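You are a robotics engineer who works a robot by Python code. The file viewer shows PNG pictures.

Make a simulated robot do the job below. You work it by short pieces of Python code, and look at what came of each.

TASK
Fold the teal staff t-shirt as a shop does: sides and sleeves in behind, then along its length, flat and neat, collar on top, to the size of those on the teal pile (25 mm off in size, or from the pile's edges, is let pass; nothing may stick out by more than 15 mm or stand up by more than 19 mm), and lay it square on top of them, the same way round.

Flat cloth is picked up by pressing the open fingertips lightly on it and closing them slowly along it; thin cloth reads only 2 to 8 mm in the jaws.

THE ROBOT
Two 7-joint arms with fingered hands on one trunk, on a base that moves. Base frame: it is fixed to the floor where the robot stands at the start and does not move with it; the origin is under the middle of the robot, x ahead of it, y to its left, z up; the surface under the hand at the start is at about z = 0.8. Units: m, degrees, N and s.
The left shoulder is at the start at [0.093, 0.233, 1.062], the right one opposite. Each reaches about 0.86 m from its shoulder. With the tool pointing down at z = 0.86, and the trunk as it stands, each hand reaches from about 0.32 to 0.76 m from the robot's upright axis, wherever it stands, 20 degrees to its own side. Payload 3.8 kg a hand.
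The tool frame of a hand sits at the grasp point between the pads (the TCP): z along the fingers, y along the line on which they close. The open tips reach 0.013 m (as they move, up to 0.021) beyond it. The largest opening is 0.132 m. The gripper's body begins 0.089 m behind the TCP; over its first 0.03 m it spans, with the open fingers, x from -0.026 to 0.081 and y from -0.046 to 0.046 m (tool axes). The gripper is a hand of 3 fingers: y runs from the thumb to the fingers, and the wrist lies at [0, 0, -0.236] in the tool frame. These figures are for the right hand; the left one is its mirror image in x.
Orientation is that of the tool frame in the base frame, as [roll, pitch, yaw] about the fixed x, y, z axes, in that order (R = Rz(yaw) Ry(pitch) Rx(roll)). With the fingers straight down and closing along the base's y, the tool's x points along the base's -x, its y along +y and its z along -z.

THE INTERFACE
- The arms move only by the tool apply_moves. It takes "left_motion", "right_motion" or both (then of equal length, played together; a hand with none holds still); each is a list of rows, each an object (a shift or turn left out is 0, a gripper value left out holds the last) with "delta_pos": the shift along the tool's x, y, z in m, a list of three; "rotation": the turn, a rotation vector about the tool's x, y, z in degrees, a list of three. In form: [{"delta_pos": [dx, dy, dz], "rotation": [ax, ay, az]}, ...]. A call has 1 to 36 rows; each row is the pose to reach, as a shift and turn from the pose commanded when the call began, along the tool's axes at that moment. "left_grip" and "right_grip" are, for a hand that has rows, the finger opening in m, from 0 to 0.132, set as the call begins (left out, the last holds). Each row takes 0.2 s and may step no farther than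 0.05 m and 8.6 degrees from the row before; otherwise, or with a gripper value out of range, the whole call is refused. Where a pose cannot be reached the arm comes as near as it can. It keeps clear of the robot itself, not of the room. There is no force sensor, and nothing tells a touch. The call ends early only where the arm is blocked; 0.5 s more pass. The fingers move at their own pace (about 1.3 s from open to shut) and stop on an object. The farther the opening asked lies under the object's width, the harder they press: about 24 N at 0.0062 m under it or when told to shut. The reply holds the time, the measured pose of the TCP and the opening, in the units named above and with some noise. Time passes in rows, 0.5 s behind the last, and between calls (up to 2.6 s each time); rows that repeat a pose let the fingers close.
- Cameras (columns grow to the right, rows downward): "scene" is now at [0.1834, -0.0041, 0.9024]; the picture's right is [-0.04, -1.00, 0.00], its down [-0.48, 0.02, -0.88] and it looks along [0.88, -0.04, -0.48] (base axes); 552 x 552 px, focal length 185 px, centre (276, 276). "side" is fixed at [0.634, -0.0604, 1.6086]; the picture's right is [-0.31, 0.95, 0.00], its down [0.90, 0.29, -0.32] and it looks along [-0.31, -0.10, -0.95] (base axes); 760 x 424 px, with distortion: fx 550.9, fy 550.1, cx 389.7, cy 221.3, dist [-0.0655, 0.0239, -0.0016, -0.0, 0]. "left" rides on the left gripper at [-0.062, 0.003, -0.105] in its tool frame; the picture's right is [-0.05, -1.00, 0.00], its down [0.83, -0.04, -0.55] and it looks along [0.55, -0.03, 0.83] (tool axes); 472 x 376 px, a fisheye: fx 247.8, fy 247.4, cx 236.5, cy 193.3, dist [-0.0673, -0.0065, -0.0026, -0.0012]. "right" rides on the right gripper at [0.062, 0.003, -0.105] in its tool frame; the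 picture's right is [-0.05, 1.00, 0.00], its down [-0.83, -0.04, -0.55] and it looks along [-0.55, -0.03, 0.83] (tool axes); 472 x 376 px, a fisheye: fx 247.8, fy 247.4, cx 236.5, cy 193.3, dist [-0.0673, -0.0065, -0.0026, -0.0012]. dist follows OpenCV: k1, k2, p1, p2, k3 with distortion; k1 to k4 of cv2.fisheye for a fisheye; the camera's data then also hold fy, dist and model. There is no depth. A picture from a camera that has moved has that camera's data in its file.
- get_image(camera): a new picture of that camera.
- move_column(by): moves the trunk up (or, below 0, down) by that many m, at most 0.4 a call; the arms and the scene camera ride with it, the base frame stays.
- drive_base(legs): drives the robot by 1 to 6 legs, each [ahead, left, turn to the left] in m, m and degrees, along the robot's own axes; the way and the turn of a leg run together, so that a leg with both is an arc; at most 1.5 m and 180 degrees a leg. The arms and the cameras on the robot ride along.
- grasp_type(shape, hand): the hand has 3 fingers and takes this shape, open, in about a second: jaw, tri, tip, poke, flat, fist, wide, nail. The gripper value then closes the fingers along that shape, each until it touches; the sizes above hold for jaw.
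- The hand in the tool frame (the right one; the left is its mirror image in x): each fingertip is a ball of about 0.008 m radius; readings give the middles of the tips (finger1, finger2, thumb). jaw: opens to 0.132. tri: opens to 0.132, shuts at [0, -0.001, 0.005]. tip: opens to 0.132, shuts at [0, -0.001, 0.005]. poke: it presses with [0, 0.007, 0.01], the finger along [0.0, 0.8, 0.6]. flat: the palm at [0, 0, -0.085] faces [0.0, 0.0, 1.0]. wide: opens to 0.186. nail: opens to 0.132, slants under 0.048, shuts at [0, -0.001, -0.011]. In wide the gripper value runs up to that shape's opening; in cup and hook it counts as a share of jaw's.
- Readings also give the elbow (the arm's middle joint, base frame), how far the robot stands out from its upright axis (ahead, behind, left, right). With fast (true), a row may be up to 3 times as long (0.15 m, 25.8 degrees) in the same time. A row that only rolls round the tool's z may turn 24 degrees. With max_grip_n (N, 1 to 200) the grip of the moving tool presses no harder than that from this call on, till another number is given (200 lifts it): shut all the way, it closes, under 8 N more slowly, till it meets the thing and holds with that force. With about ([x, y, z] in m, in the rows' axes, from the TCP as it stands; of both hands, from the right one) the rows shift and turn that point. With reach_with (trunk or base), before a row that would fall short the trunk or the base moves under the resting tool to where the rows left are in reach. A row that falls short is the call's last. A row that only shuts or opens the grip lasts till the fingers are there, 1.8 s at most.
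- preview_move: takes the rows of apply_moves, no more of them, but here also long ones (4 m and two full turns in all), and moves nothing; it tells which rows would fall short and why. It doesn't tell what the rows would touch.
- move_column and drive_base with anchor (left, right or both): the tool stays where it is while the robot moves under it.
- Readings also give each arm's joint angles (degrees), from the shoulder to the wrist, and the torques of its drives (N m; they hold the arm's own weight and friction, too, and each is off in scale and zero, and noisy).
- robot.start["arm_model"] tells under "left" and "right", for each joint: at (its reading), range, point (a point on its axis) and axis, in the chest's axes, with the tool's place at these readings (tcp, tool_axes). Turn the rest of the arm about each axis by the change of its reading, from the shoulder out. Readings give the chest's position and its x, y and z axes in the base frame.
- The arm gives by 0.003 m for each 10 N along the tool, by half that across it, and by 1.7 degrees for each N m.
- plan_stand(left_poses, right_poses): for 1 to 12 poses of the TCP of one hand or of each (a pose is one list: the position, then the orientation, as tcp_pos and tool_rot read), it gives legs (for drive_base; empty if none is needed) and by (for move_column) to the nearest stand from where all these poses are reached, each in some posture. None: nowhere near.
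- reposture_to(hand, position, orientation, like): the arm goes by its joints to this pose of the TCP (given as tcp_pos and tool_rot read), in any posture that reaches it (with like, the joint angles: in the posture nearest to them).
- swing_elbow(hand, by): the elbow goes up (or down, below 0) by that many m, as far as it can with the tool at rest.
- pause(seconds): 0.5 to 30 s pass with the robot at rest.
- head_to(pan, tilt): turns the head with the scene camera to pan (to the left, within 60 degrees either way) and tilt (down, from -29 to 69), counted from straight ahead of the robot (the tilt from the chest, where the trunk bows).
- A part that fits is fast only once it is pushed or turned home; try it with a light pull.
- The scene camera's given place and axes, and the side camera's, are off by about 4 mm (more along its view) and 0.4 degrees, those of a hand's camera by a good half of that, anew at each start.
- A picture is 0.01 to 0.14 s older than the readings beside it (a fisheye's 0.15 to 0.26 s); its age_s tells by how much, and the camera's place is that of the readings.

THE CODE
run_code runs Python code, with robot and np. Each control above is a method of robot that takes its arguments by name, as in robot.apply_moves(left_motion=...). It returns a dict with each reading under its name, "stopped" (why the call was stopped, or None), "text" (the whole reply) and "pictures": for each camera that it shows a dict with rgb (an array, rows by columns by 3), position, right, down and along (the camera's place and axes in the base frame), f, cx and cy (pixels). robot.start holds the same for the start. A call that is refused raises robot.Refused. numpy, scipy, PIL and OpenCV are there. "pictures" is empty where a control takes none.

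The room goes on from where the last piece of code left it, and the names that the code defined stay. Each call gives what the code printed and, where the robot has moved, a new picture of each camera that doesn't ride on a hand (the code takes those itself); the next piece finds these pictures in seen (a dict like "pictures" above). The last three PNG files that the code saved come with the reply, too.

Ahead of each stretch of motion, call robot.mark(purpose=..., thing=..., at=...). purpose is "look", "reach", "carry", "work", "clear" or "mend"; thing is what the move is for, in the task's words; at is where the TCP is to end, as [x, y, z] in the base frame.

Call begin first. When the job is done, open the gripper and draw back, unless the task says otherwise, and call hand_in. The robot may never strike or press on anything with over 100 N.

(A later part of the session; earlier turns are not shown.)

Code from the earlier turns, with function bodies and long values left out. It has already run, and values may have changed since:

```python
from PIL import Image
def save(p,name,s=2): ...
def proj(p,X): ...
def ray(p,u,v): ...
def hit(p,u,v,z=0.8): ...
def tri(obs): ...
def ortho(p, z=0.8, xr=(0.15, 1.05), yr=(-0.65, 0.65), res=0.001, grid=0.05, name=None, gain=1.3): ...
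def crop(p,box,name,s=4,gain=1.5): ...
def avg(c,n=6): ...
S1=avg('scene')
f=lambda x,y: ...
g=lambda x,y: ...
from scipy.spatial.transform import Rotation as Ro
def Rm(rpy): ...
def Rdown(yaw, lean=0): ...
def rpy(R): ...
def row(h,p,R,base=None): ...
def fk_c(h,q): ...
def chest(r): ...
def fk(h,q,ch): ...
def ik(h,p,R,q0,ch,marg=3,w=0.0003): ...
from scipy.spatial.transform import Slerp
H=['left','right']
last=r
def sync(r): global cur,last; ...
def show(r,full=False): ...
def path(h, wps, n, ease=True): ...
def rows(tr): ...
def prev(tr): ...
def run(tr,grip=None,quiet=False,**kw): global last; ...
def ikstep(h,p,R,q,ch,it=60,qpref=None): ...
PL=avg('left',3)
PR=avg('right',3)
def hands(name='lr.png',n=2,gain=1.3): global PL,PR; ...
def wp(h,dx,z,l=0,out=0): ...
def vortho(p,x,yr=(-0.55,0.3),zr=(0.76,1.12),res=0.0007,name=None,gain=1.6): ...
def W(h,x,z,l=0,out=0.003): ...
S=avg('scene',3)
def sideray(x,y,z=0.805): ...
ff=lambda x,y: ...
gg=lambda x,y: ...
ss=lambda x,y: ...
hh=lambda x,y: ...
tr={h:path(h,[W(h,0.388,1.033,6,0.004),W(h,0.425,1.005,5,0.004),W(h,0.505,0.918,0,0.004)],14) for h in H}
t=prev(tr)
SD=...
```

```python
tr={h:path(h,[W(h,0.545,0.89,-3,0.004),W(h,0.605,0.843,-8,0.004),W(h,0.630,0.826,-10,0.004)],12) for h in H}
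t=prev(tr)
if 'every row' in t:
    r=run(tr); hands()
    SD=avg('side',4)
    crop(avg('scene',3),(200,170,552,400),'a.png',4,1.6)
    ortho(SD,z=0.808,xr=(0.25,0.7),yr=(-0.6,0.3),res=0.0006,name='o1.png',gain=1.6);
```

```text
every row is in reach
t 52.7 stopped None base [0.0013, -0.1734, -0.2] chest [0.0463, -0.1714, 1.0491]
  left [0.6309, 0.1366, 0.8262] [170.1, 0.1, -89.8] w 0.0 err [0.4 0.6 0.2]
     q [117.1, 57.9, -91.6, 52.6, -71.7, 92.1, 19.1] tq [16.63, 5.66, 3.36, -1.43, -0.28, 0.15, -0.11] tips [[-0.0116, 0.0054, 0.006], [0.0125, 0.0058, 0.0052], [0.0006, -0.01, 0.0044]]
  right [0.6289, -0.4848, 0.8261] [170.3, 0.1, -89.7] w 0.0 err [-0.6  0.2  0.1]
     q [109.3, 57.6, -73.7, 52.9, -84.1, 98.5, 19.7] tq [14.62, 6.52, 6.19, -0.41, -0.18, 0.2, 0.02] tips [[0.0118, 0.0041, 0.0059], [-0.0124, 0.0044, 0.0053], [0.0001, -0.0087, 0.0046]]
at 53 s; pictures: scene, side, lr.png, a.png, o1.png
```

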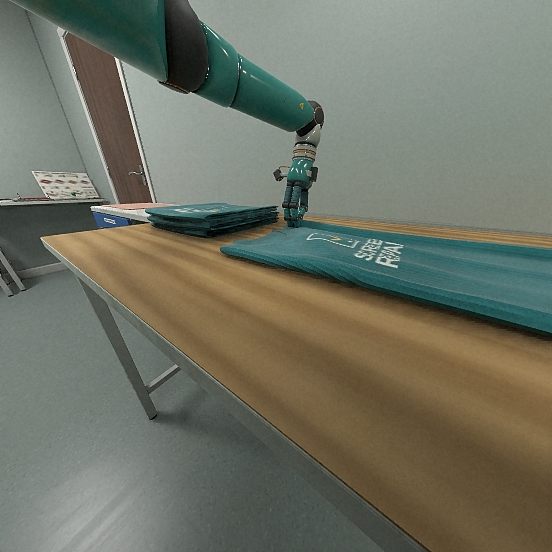

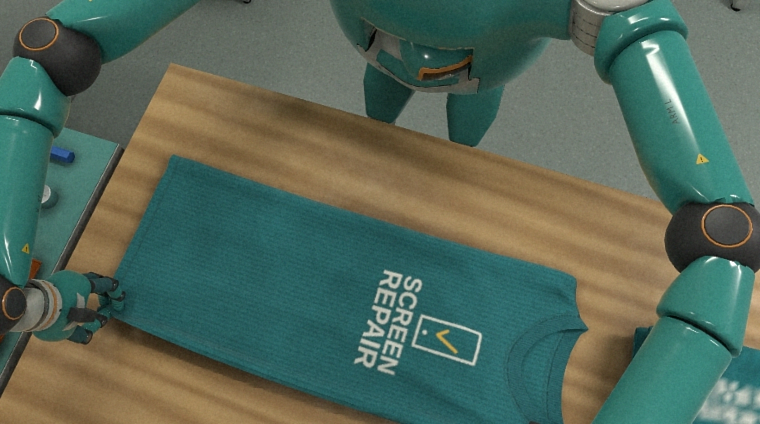

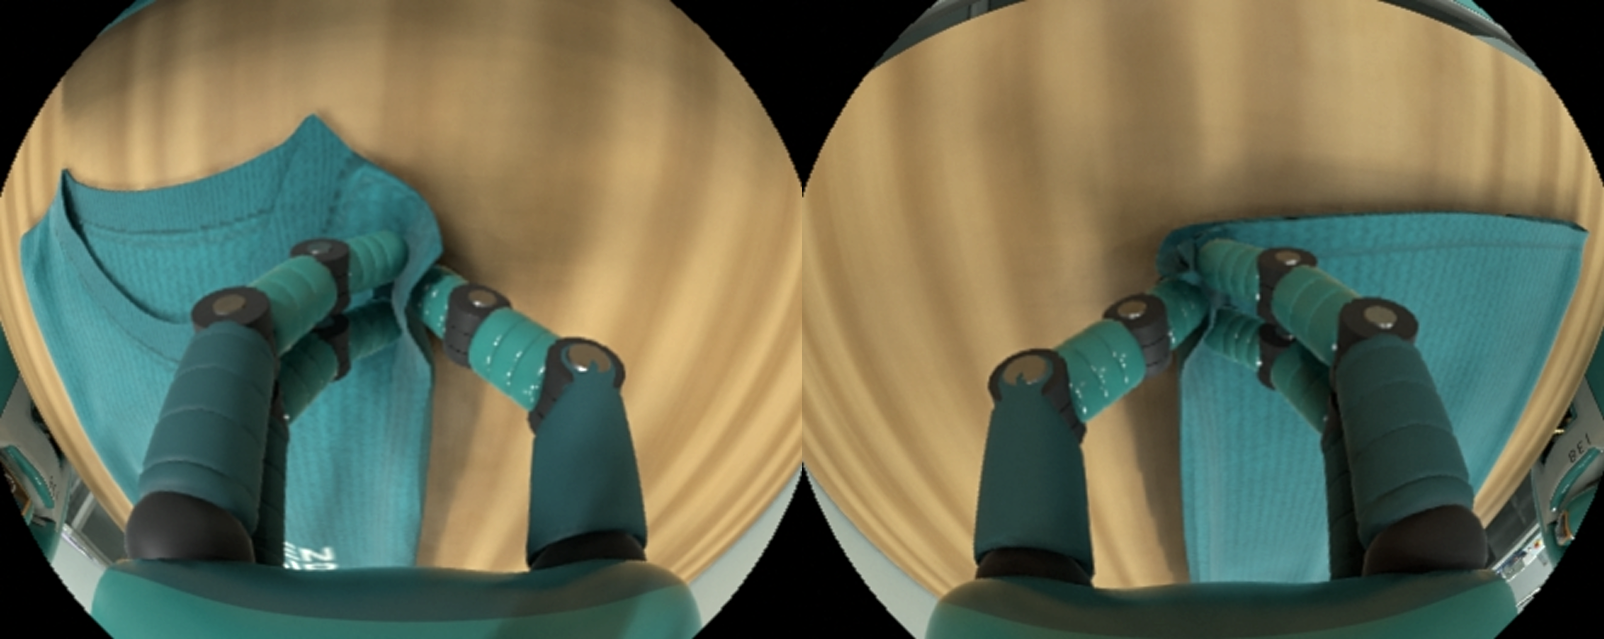

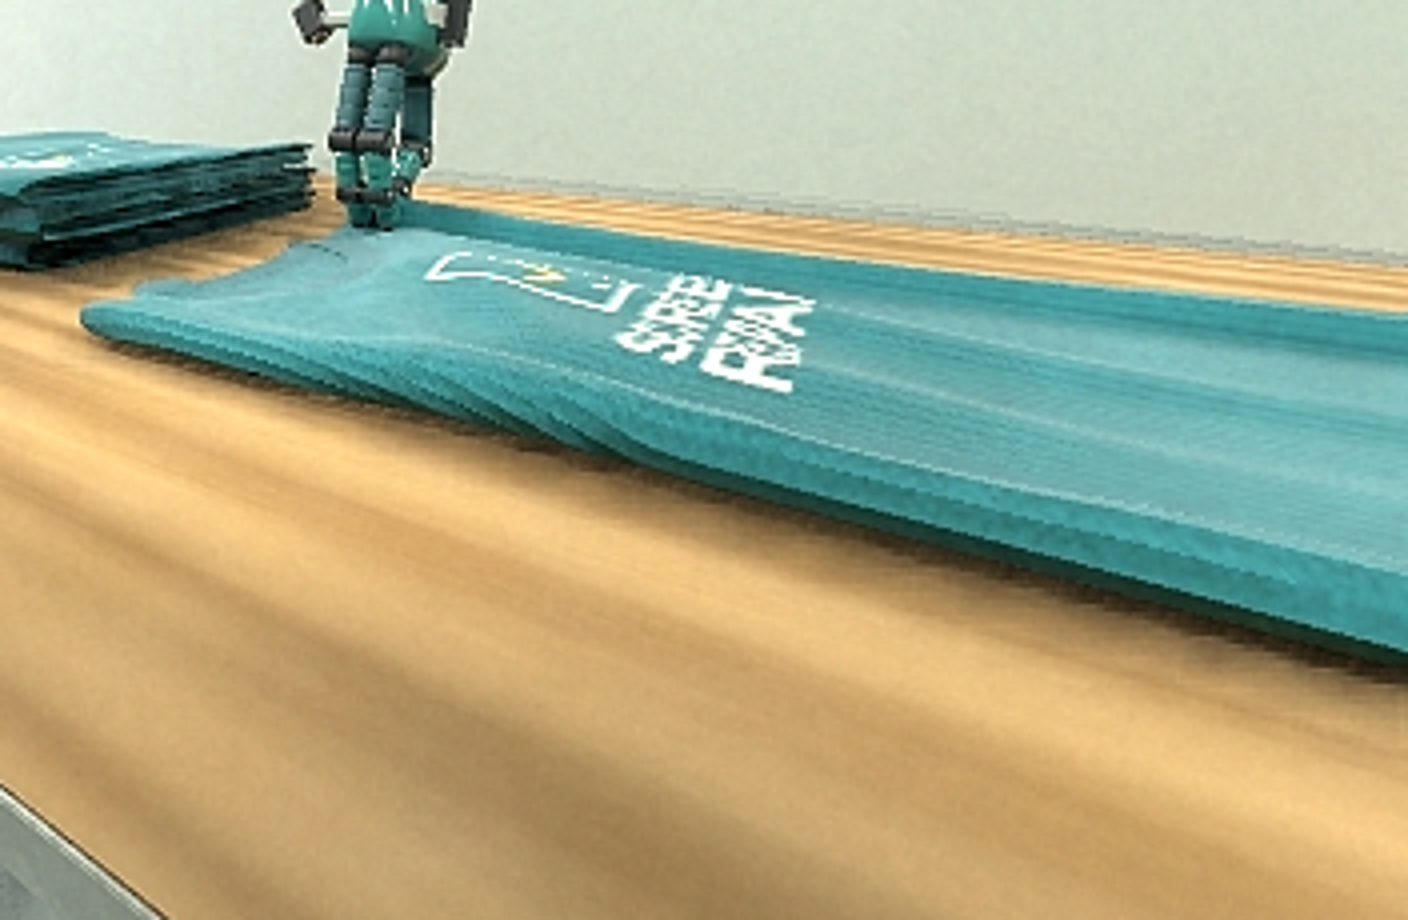

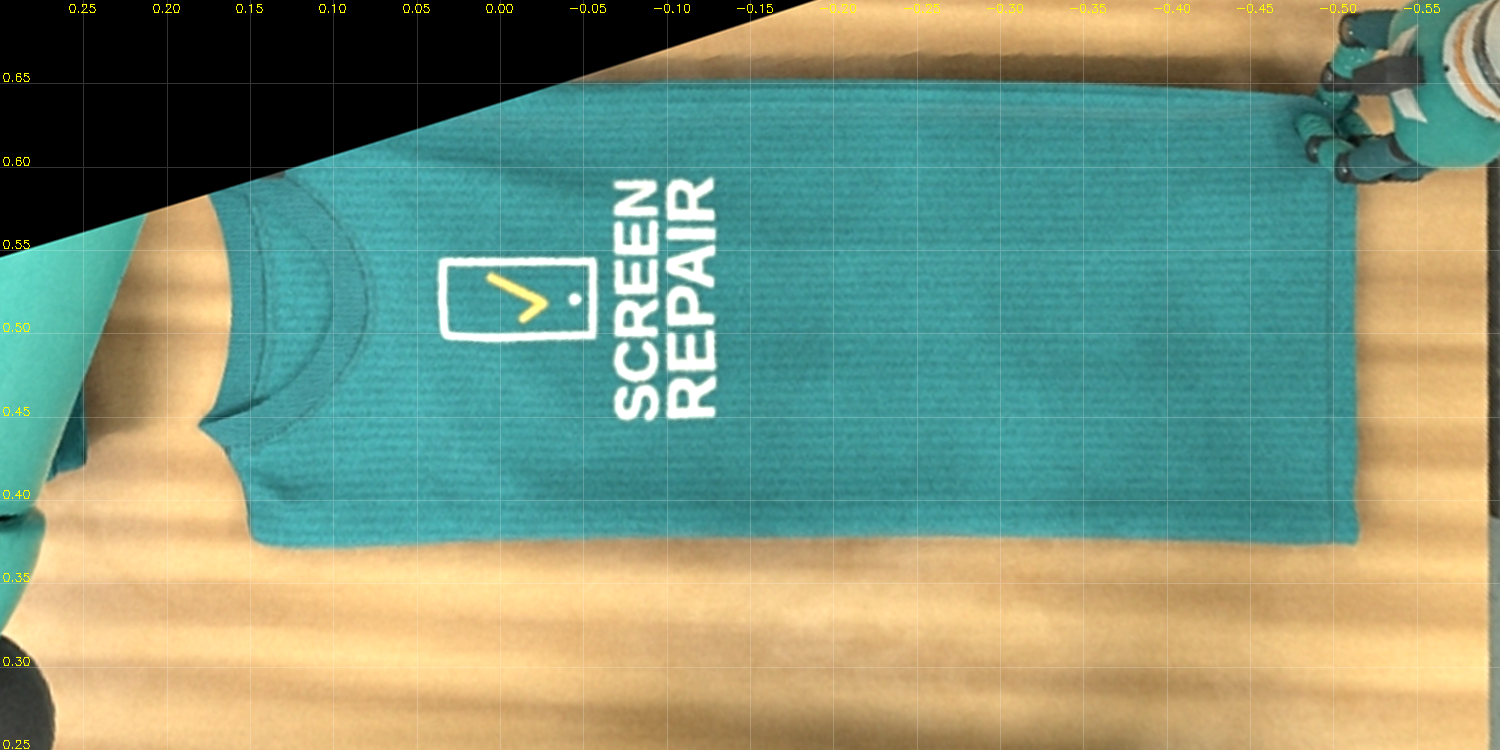

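```python
robot.mark(purpose="clear",thing="far fold of the t-shirt",at=[0.61,-0.47,0.91])
tr={h:[W(h,0.630,0.826,-10,0.002),W(h,0.631,0.828,-9,0.002),W(h,0.633,0.835,-8,0.002),W(h,0.634,0.85,-6,0.002),W(h,0.632,0.872,-3,0.002),W(h,0.625,0.895,-1,0.002),W(h,0.612,0.91,0,0.002)] for h in H}
r=run(tr,grip=0.03); hands()
SD=avg('side',4);S=avg('scene',3)
crop(S,(200,170,552,400),'a.png',4,1.6)
ortho(SD,z=0.808,xr=(0.25,0.7),yr=(-0.6,0.3),res=0.0006,name='o1.png',gain=1.6);
```

```text
t 55.0 stopped None base [0.0013, -0.1734, -0.2] chest [0.046, -0.1712, 1.0521]
  left [0.6131, 0.1349, 0.9099] [-179.9, 0.1, -89.9] w 0.0308 err [ 0.6  0.9 -0.1]
     q [124.3, 70.8, -89.0, 73.9, -74.8, 89.7, 29.7] tq [15.64, 4.54, 4.99, -0.65, -0.02, 0.06, -0.05] tips [[-0.0122, 0.0231, 0.0046], [0.0122, 0.0233, 0.0043], [0.0001, -0.0244, 0.004]]
  right [0.6123, -0.4832, 0.91] [180.0, 0.1, -89.9] w 0.0304 err [ 0.8 -0.2  0. ]
     q [113.7, 69.8, -70.7, 73.5, -83.5, 97.1, 30.0] tq [13.48, 4.52, 7.78, -0.66, 0.1, 0.25, -0.1] tips [[0.0118, 0.0231, 0.0053], [-0.0117, 0.0228, 0.0061], [0.0001, -0.0244, 0.0046]]
at 55 s; pictures: scene, side, lr.png, a.png, o1.png
```

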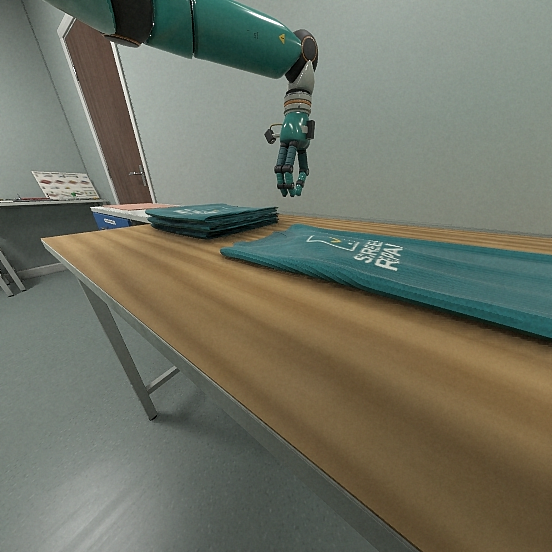

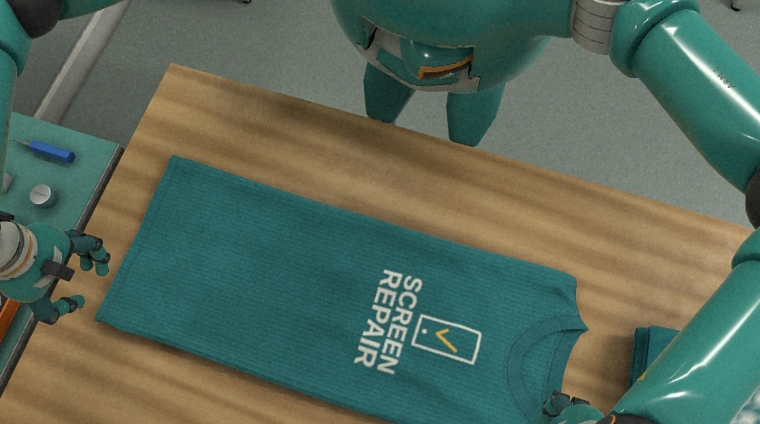

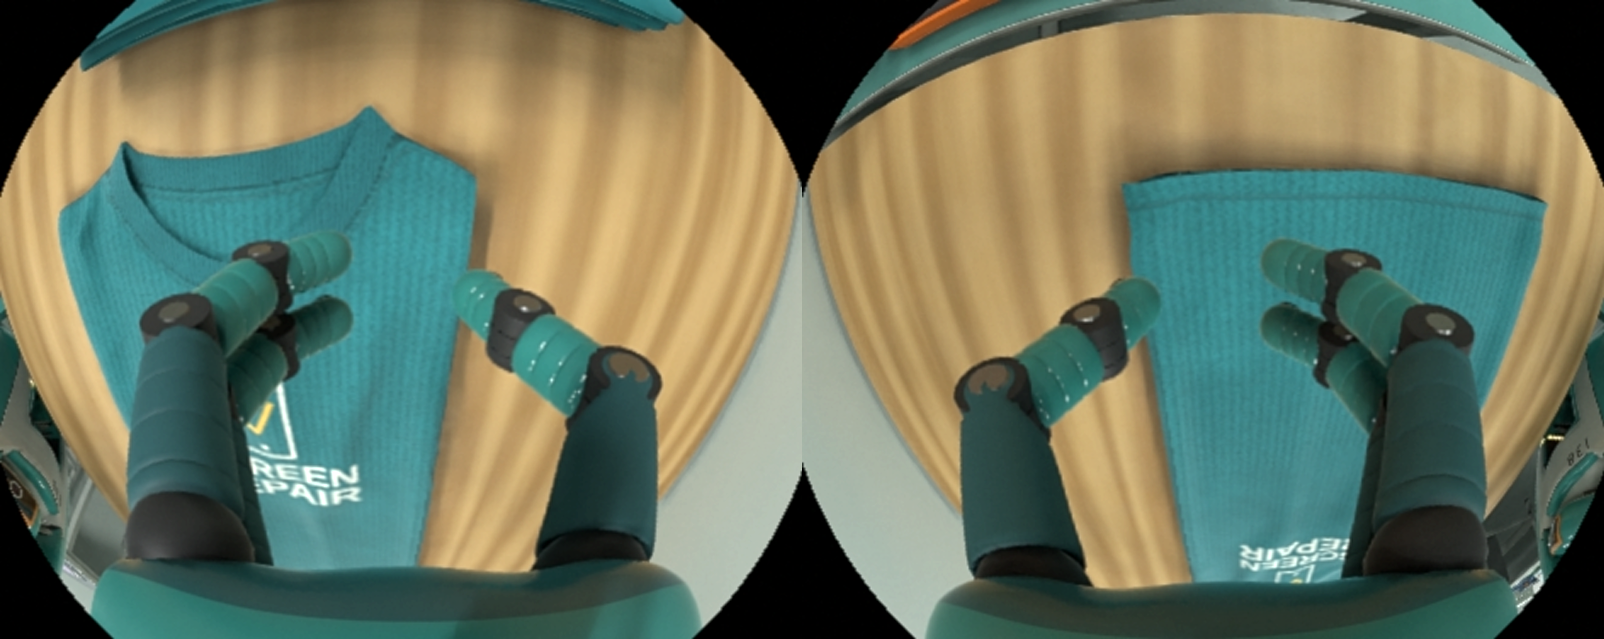

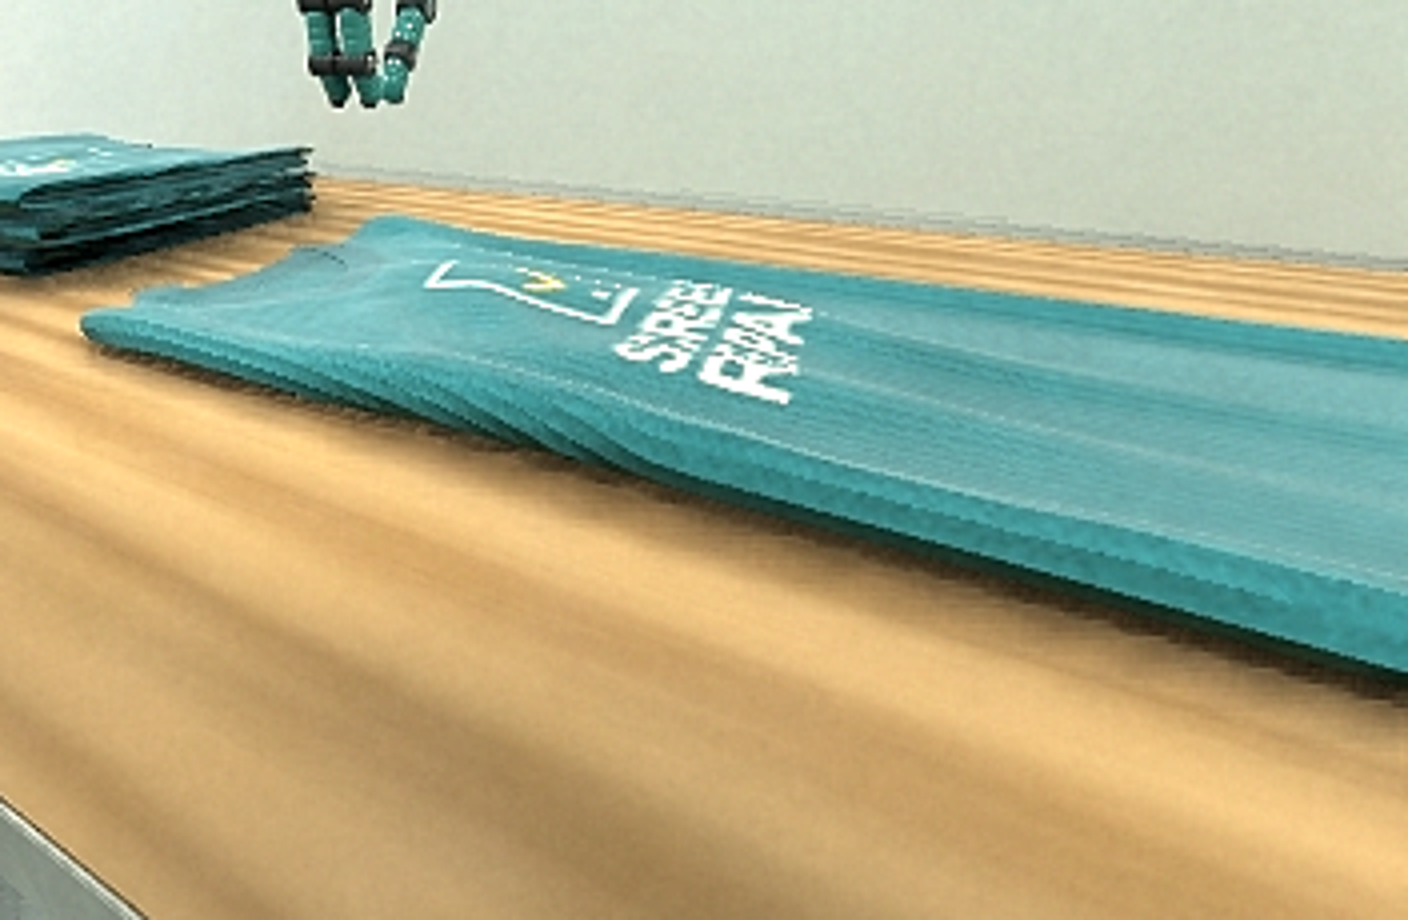

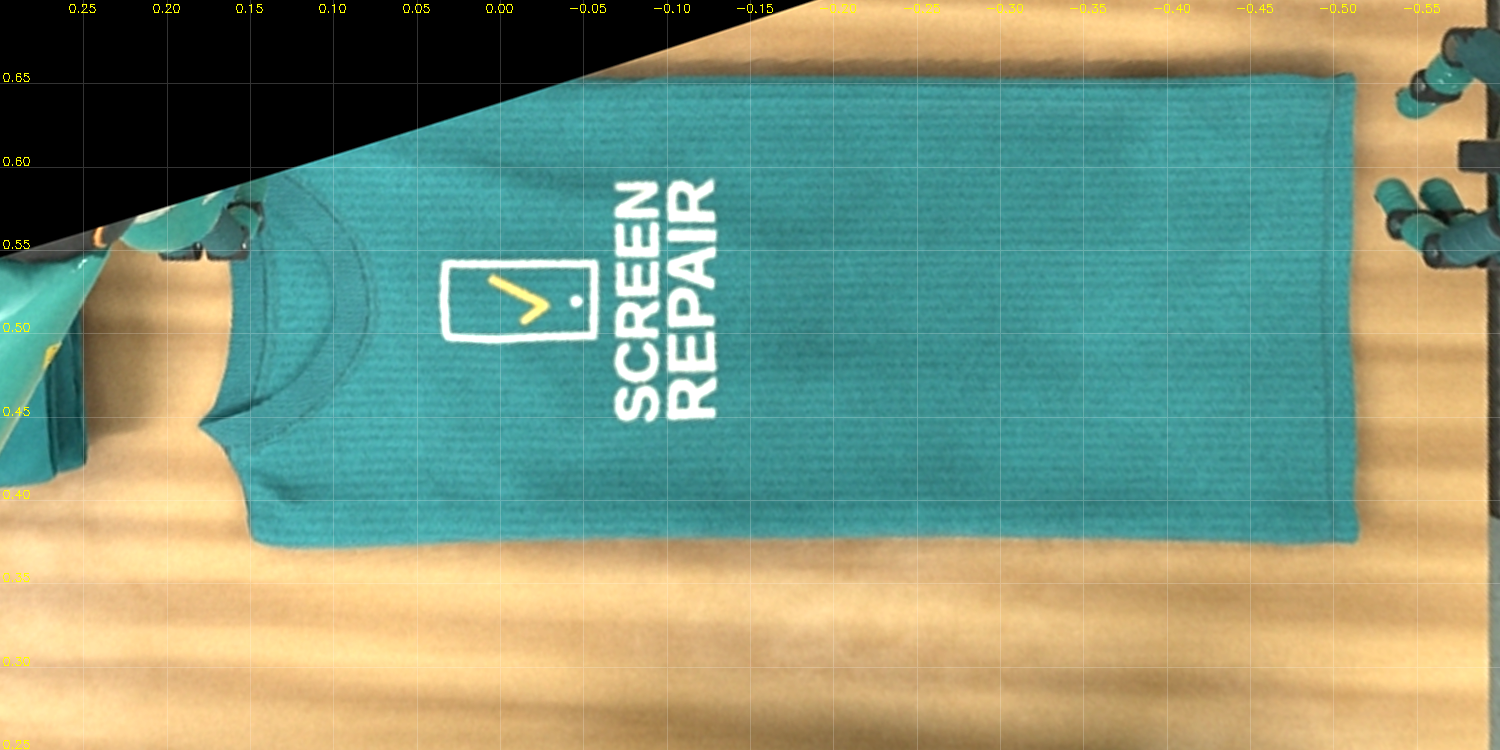

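```python
ff=lambda x,y:(200+x/4-0.5,170+y/4-0.5)
sr=lambda x,y:sideray(x,y,0.808)
for n,a,b in [('far-left',(0.542,0.032),(456,262)),('near-left',(0.498,0.032),(426,286)),('near-right',(0.498,-0.057),(617,322)),('far-right',(0.542,-0.057),(636,289)),('R near',(0.45,-0.128),(788,402)),('corner',(0.376,0.148),(82,322)),('neck near',(0.445,0.18),(135,293))]:
    print(n,tri([sr(*a),(S,*ff(*b))]))
crop(S,(270,210,430,290),'a.png',9,1.6)
a=ortho(PL,z=0.81,xr=(0.33,0.72),yr=(-0.2,0.25),res=0.0006);b=ortho(PR,z=0.81,xr=(0.33,0.72),yr=(-0.6,-0.15),res=0.0006)
Image.fromarray(np.hstack([a,b])).save('o.png')
```

```text
far-left (array([0.541, 0.036, 0.822]), [0.0063, 0.0063])
near-left (array([0.498, 0.035, 0.819]), [0.0041, 0.0041])
near-right (array([ 0.499, -0.055,  0.817]), [0.0025, 0.0025])
far-right (array([ 0.543, -0.053,  0.821]), [0.004, 0.004])
R near (array([ 0.451, -0.124,  0.813]), [0.0036, 0.0036])
corner (array([0.376, 0.148, 0.812]), [0.0014, 0.0014])
neck near (array([0.442, 0.183, 0.805]), [0.0028, 0.0028])
at 55 s; pictures: a.png, o.png
```

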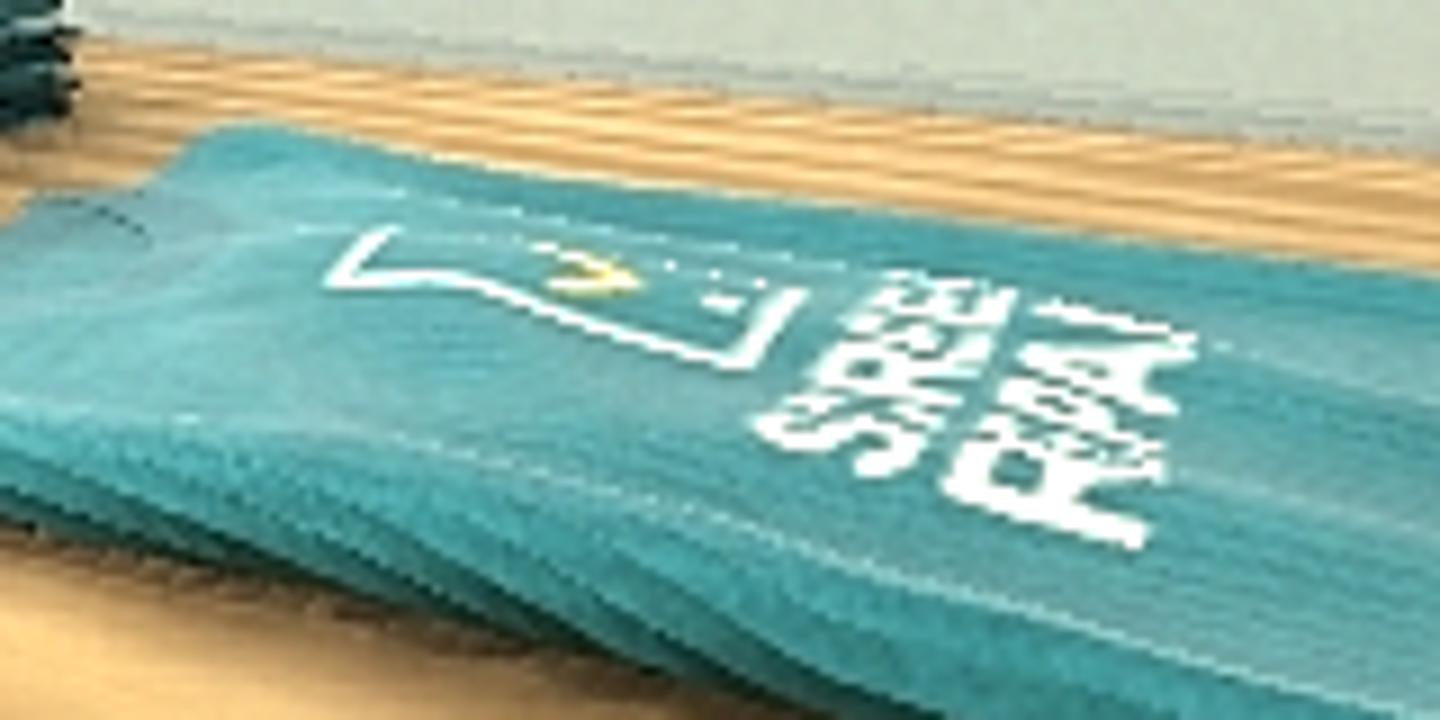

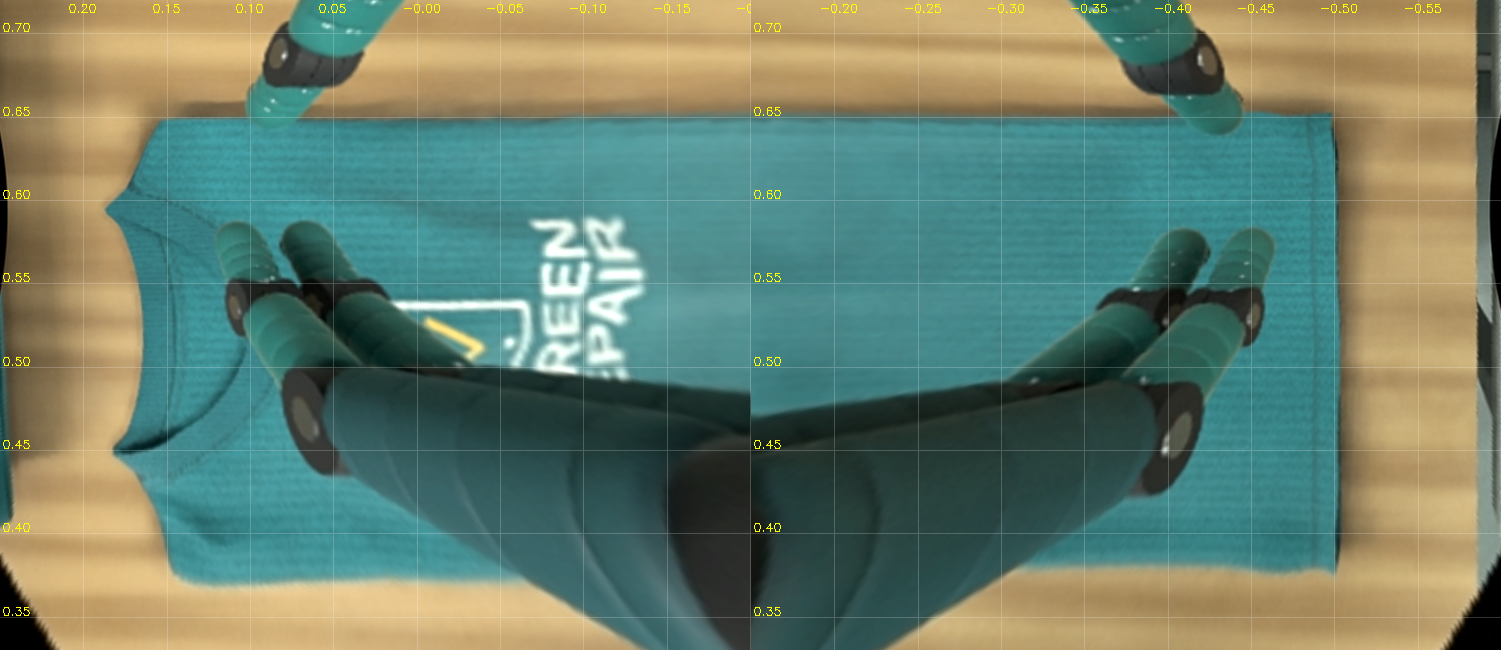

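```python
print('leg foot',hit(S1,175,447,0.0),'leg top',hit(S1,105,305,0.74),'bar',hit(S1,198,390,0.2),hit(S1,172,413,0.2))
print(last['chest axes'],last['stands out'])
robot.mark(purpose="reach",thing="middle of the t-shirt, at both edges",at=[0.625,-0.178,0.82])
r=robot.move_column(by=0.13); sync(r); show(r); print(r['chest axes'],r['trunk travel left (down, up)'],r['stands out'])
hands()
S=avg('scene',3); print({a:b for a,b in S.items() if a!='rgb'})
crop(S,(100,170,400,370),'a.png',5,1.5)
```

```text
leg foot [0.247 0.589 0.   ] leg top [0.215 0.422 0.74 ] bar [0.376 0.57  0.2  ] [0.274 0.572 0.2  ]
[[0.876, -0.0014, -0.4823], [0.0016, 1.0, -0.0001], [0.4823, -0.0007, 0.876]] [0.68, 0.28, 0.5, 0.5]
t 57.3 stopped None base [0.0014, -0.1734, -0.2] chest [-0.0147, -0.1714, 1.1824]
  left [0.6149, 0.1348, 1.0374] [179.9, 0.1, -89.9] w 0.0308 err [0. 0. 0.]
     q [97.5, 49.0, -77.2, 44.7, -82.6, 94.8, 16.6] tq [17.61, 6.26, 3.63, 0.29, -0.08, 0.18, -0.02] tips [[-0.0122, 0.0231, 0.0046], [0.0122, 0.0233, 0.0043], [0.0001, -0.0244, 0.004]]
  right [0.6134, -0.4826, 1.0376] [179.8, 0.0, -89.9] w 0.0304 err [0. 0. 0.]
     q [94.7, 48.6, -69.5, 44.5, -88.7, 97.6, 16.0] tq [15.1, 5.68, 5.71, -0.15, -0.02, 0.28, -0.01] tips [[0.0118, 0.0231, 0.0053], [-0.0117, 0.0228, 0.0061], [0.0001, -0.0244, 0.0046]]
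[[0.9914, -0.0016, -0.1307], [0.0016, 1.0, -0.0001], [0.1307, -0.0001, 0.9914]] [-0.48, 0.002] [0.68, 0.28, 0.42, 0.42]
{'position': array([ 0.186, -0.118,  1.073]), 'right': array([ 0.571, -0.821, -0.001]), 'down': array([-0.348, -0.241, -0.906]), 'along': array([ 0.743,  0.518, -0.424]), 'f': 185.0, 'cx': 276.0, 'cy': 276.0, 'age_s': 0.093}
at 57 s; pictures: scene, side, lr.png, a.png
```

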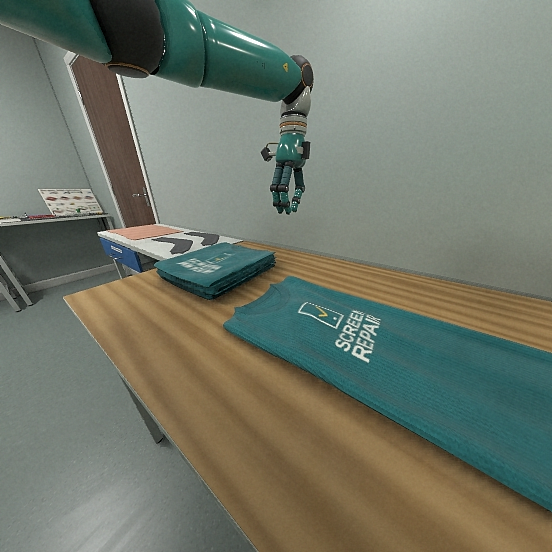

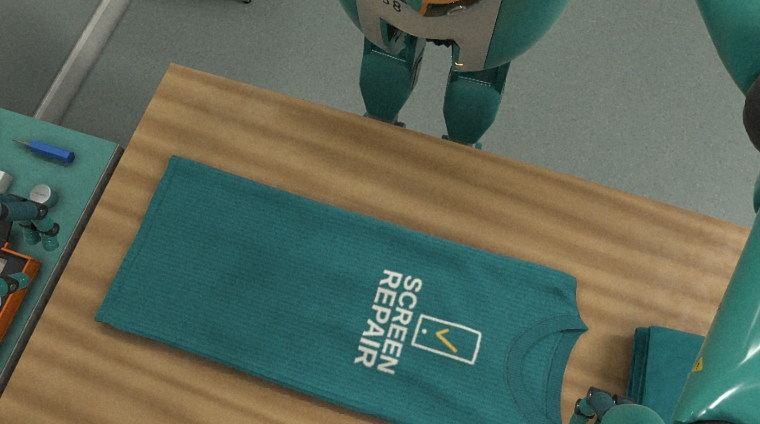

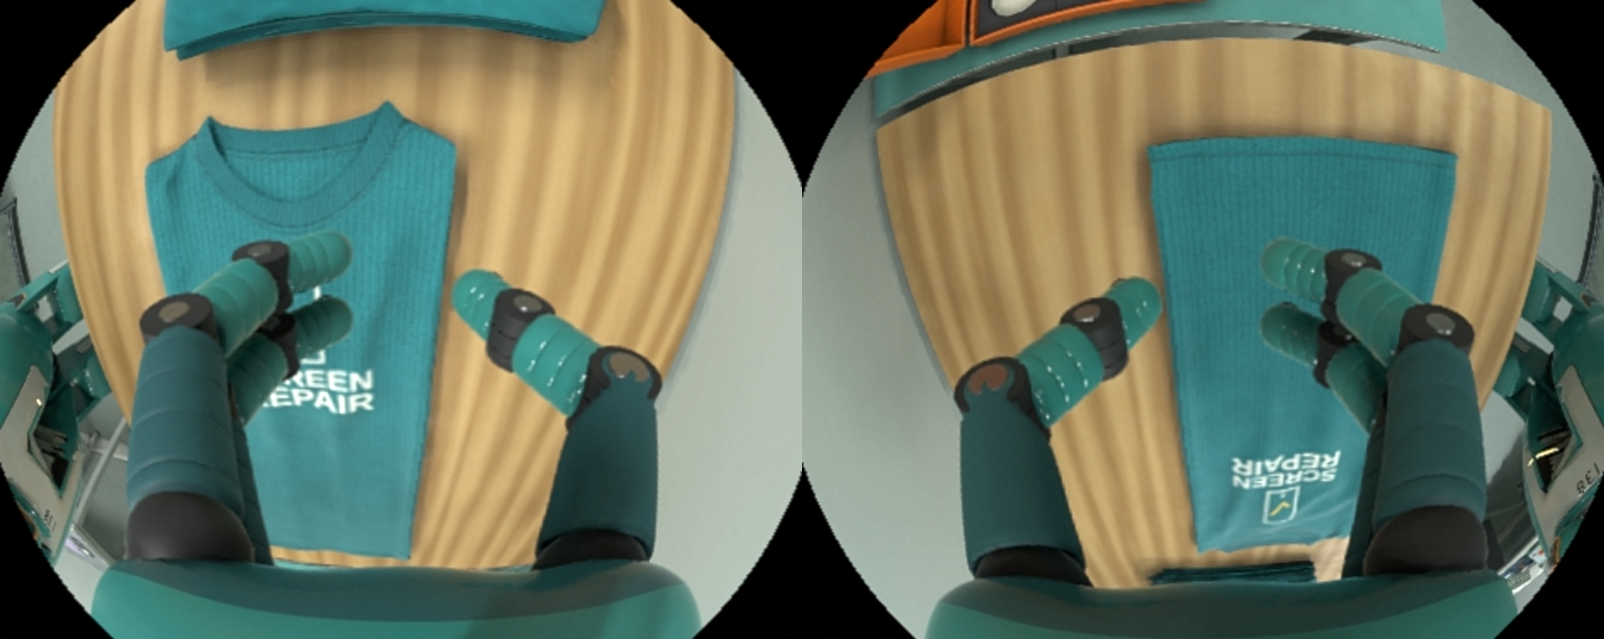

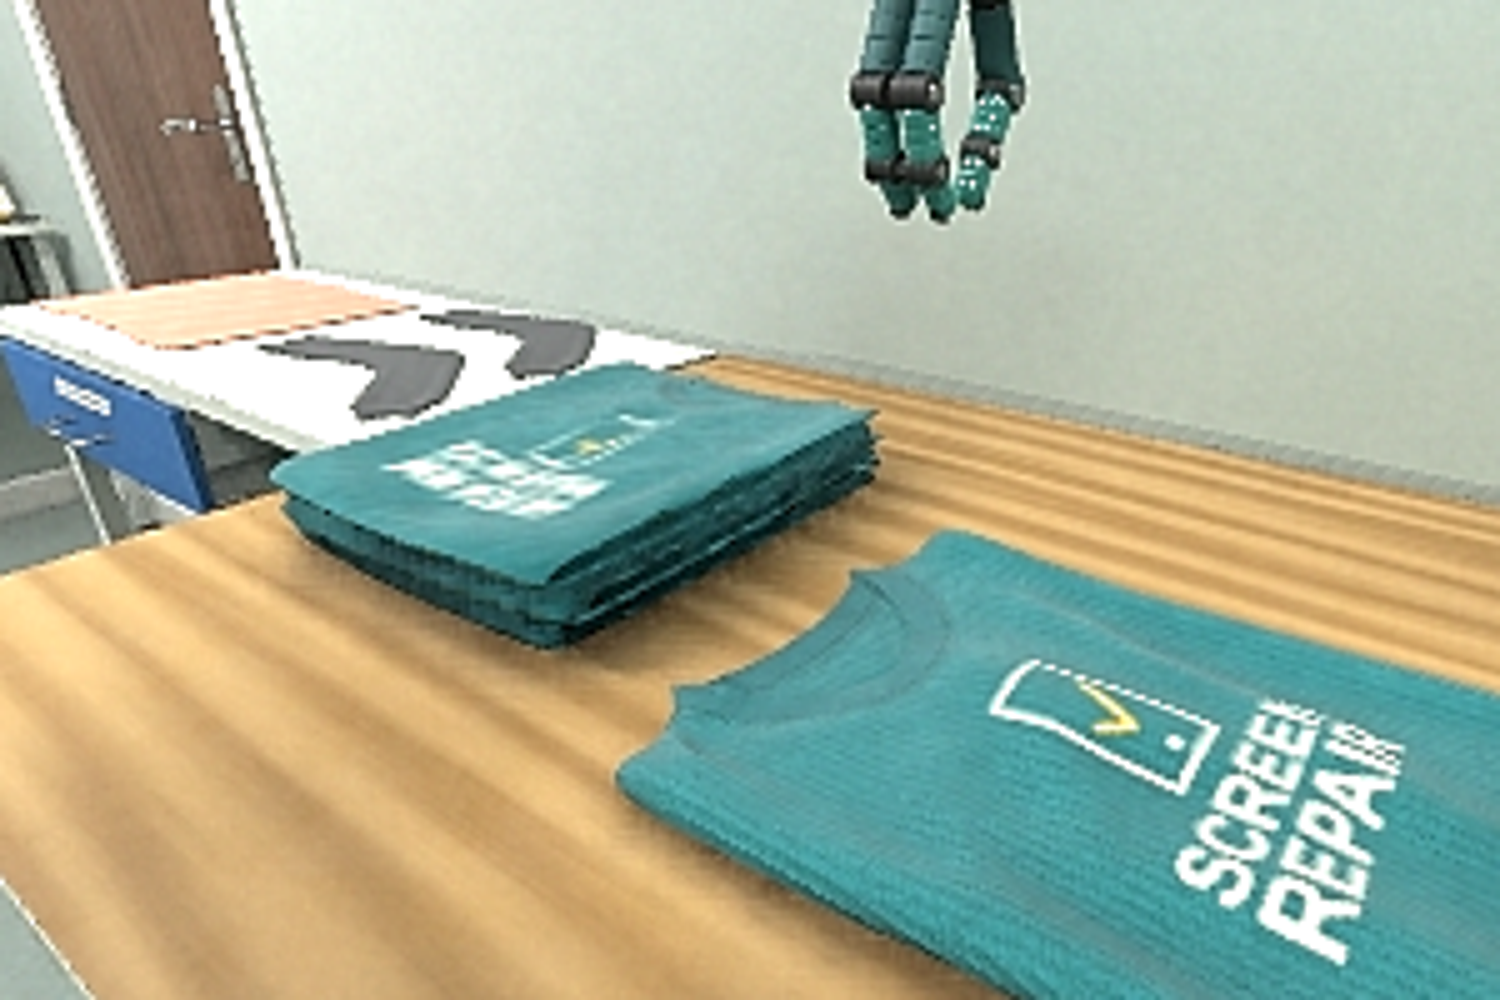

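```python
ch=chest(last)
def sim(h,seq,q=None,ch_=None,verbose=True):
    q=np.array(last[h+'_joint angles'] if q is None else q,float); c=ch_ or ch
    pp=fk(h,q,c)[:2]
    for name,p,R in seq:
        sl=Slerp([0,1],Ro.from_matrix([pp[1],R]))
        for t in np.linspace(0,1,5)[1:]:
            q,e1,e2,el=ikstep(h,pp[0]+(np.array(p)-pp[0])*t,sl(t).as_matrix(),q,c,it=25)
        pp=(np.array(p),R)
        if verbose: print('  ',h,name,q.round(0),round(e1,3),round(e2,1),el)
    return q
def mid(yaw,c,z,l,hw=0.113):
    # ridge centre c; yaw = 270 at the pinch, 180 on the pile
    a=np.radians(yaw+90); d=np.array([np.cos(a),np.sin(a),0])
    C=np.array([c[0],c[1],z]); return {'left':C-d*hw,'right':C+d*hw}
for h,off in [('left',0),('left',-180),('right',0)]:
    seq=[]
    if off: seq.append(('via',(0.5,0.0,0.95),Rdown(135)))
    for n,yaw,c,z,l in [('pinch',270,(0.512,-0.178),0.82,0),('lift',270,(0.5,-0.178),1.05,0),('top',262,(0.48,-0.178),1.19,0),('turn',225,(0.5,-0.178),1.2,15),('turned',180,(0.55,-0.178),1.24,35),('far',180,(0.74,-0.178),1.21,45),('half',180,(0.58,-0.178),1.04,35),('end',180,(0.425,-0.178),0.88,25)]:
        seq.append((n,mid(yaw,c,z,l)[h],Rdown(yaw+off,-l if off==0 else l)))
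    sim(h,seq); print()
```

```text
left pinch [  81.   28.  -81.   94. -104.   80.  170.] 0.0 3.9 [0.339 0.109 1.117]
   left lift [ 88.  27. -49. 100. -93. 113. 170.] 0.002 8.4 [0.35  0.095 1.169]
   left top [113.  39. -58.  94. -68. 108. 169.] 0.0 0.0 [0.324 0.115 1.323]
   left turn [116.  44. -64.  95. -77. 113. 123.] 0.0 0.0 [0.311 0.137 1.342]
   left turned [ 112.   53.  -62.   94. -100.   95.   64.] 0.0 0.0 [0.298 0.19  1.328]
   left far [ 109.   35.  -68.   50. -113.   72.   41.] 0.0 0.0 [0.338 0.098 1.291]
   left half [  93.   51.  -72.  102. -118.   79.   74.] 0.0 0.0 [0.318 0.206 1.229]
   left end [  78.   51.  -80.  125. -130.   82.   95.] 0.0 0.0 [0.304 0.229 1.148]

   left via [ 89.  54. -77.  91. -86.  84.  11.] 0.0 0.0 [0.308 0.228 1.214]
   left pinch [  85.   28.  -86.   94. -101.   76.   -5.] 0.0 0.0 [0.344 0.105 1.136]
   left lift [104.  37. -70. 101. -78.  93.  -3.] 0.0 0.0 [0.341 0.117 1.265]
   left top [115.  40. -61.  95. -66. 106. -13.] 0.0 0.0 [0.319 0.118 1.335]
   left turn [116.  44. -64.  95. -77. 113. -57.] 0.0 0.0 [0.311 0.137 1.342]
   left turned [ 112.   53.  -62.   94. -100.   95. -116.] 0.0 0.0 [0.298 0.19  1.328]
   left far [ 109.   35.  -68.   50. -113.   72. -139.] 0.0 0.0 [0.338 0.098 1.291]
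   left half [  93.   51.  -72.  102. -118.   79. -106.] 0.0 0.0 [0.318 0.206 1.229]
   left end [  78.   51.  -80.  125. -130.   82.  -85.] 0.0 0.0 [0.304 0.229 1.148]

   right pinch [ 89.   2. -75.  14. -95.  76. -61.] 0.026 1.9 [ 0.325 -0.302  1.124]
   right lift [109.   8. -70.  14. -90.  97. -62.] 0.008 0.8 [ 0.329 -0.296  1.246]
   right top [121.  13. -68.  14. -88. 109. -54.] 0.014 1.5 [ 0.313 -0.306  1.319]
   right turn [137. -21. -76.   4. -95. 110. -96.] 0.284 106.0 [ 0.19  -0.139  1.295]
   right turned [ 147.  -21.  -84.    4. -101.   94. -100.] 0.34 155.5 [ 0.16  -0.132  1.322]
   right far [ 168.  -21.  -75.    4.  -93.  107. -170.] 0.571 133.0 [ 0.076 -0.122  1.367]
   right half [ 168.  -21.  -71.    4.  -91.  110. -170.] 0.557 132.6 [ 0.074 -0.122  1.368]
   right end [ 168.  -21.  -59.    4.  -82.  113. -170.] 0.619 125.1 [ 0.07  -0.123  1.372]
at 57 s; pictures: none, as the robot has not moved
```

```python
SD=avg('side',3)
crop(SD,(320,0,600,170),'a.png',5,1.5)
crop(PL,(0,120,110,376),'b.png',5,1.7)
crop(PR,(362,120,472,376),'c.png',5,1.7)
```

```text
at 57 s; pictures: a.png, b.png, c.png
```

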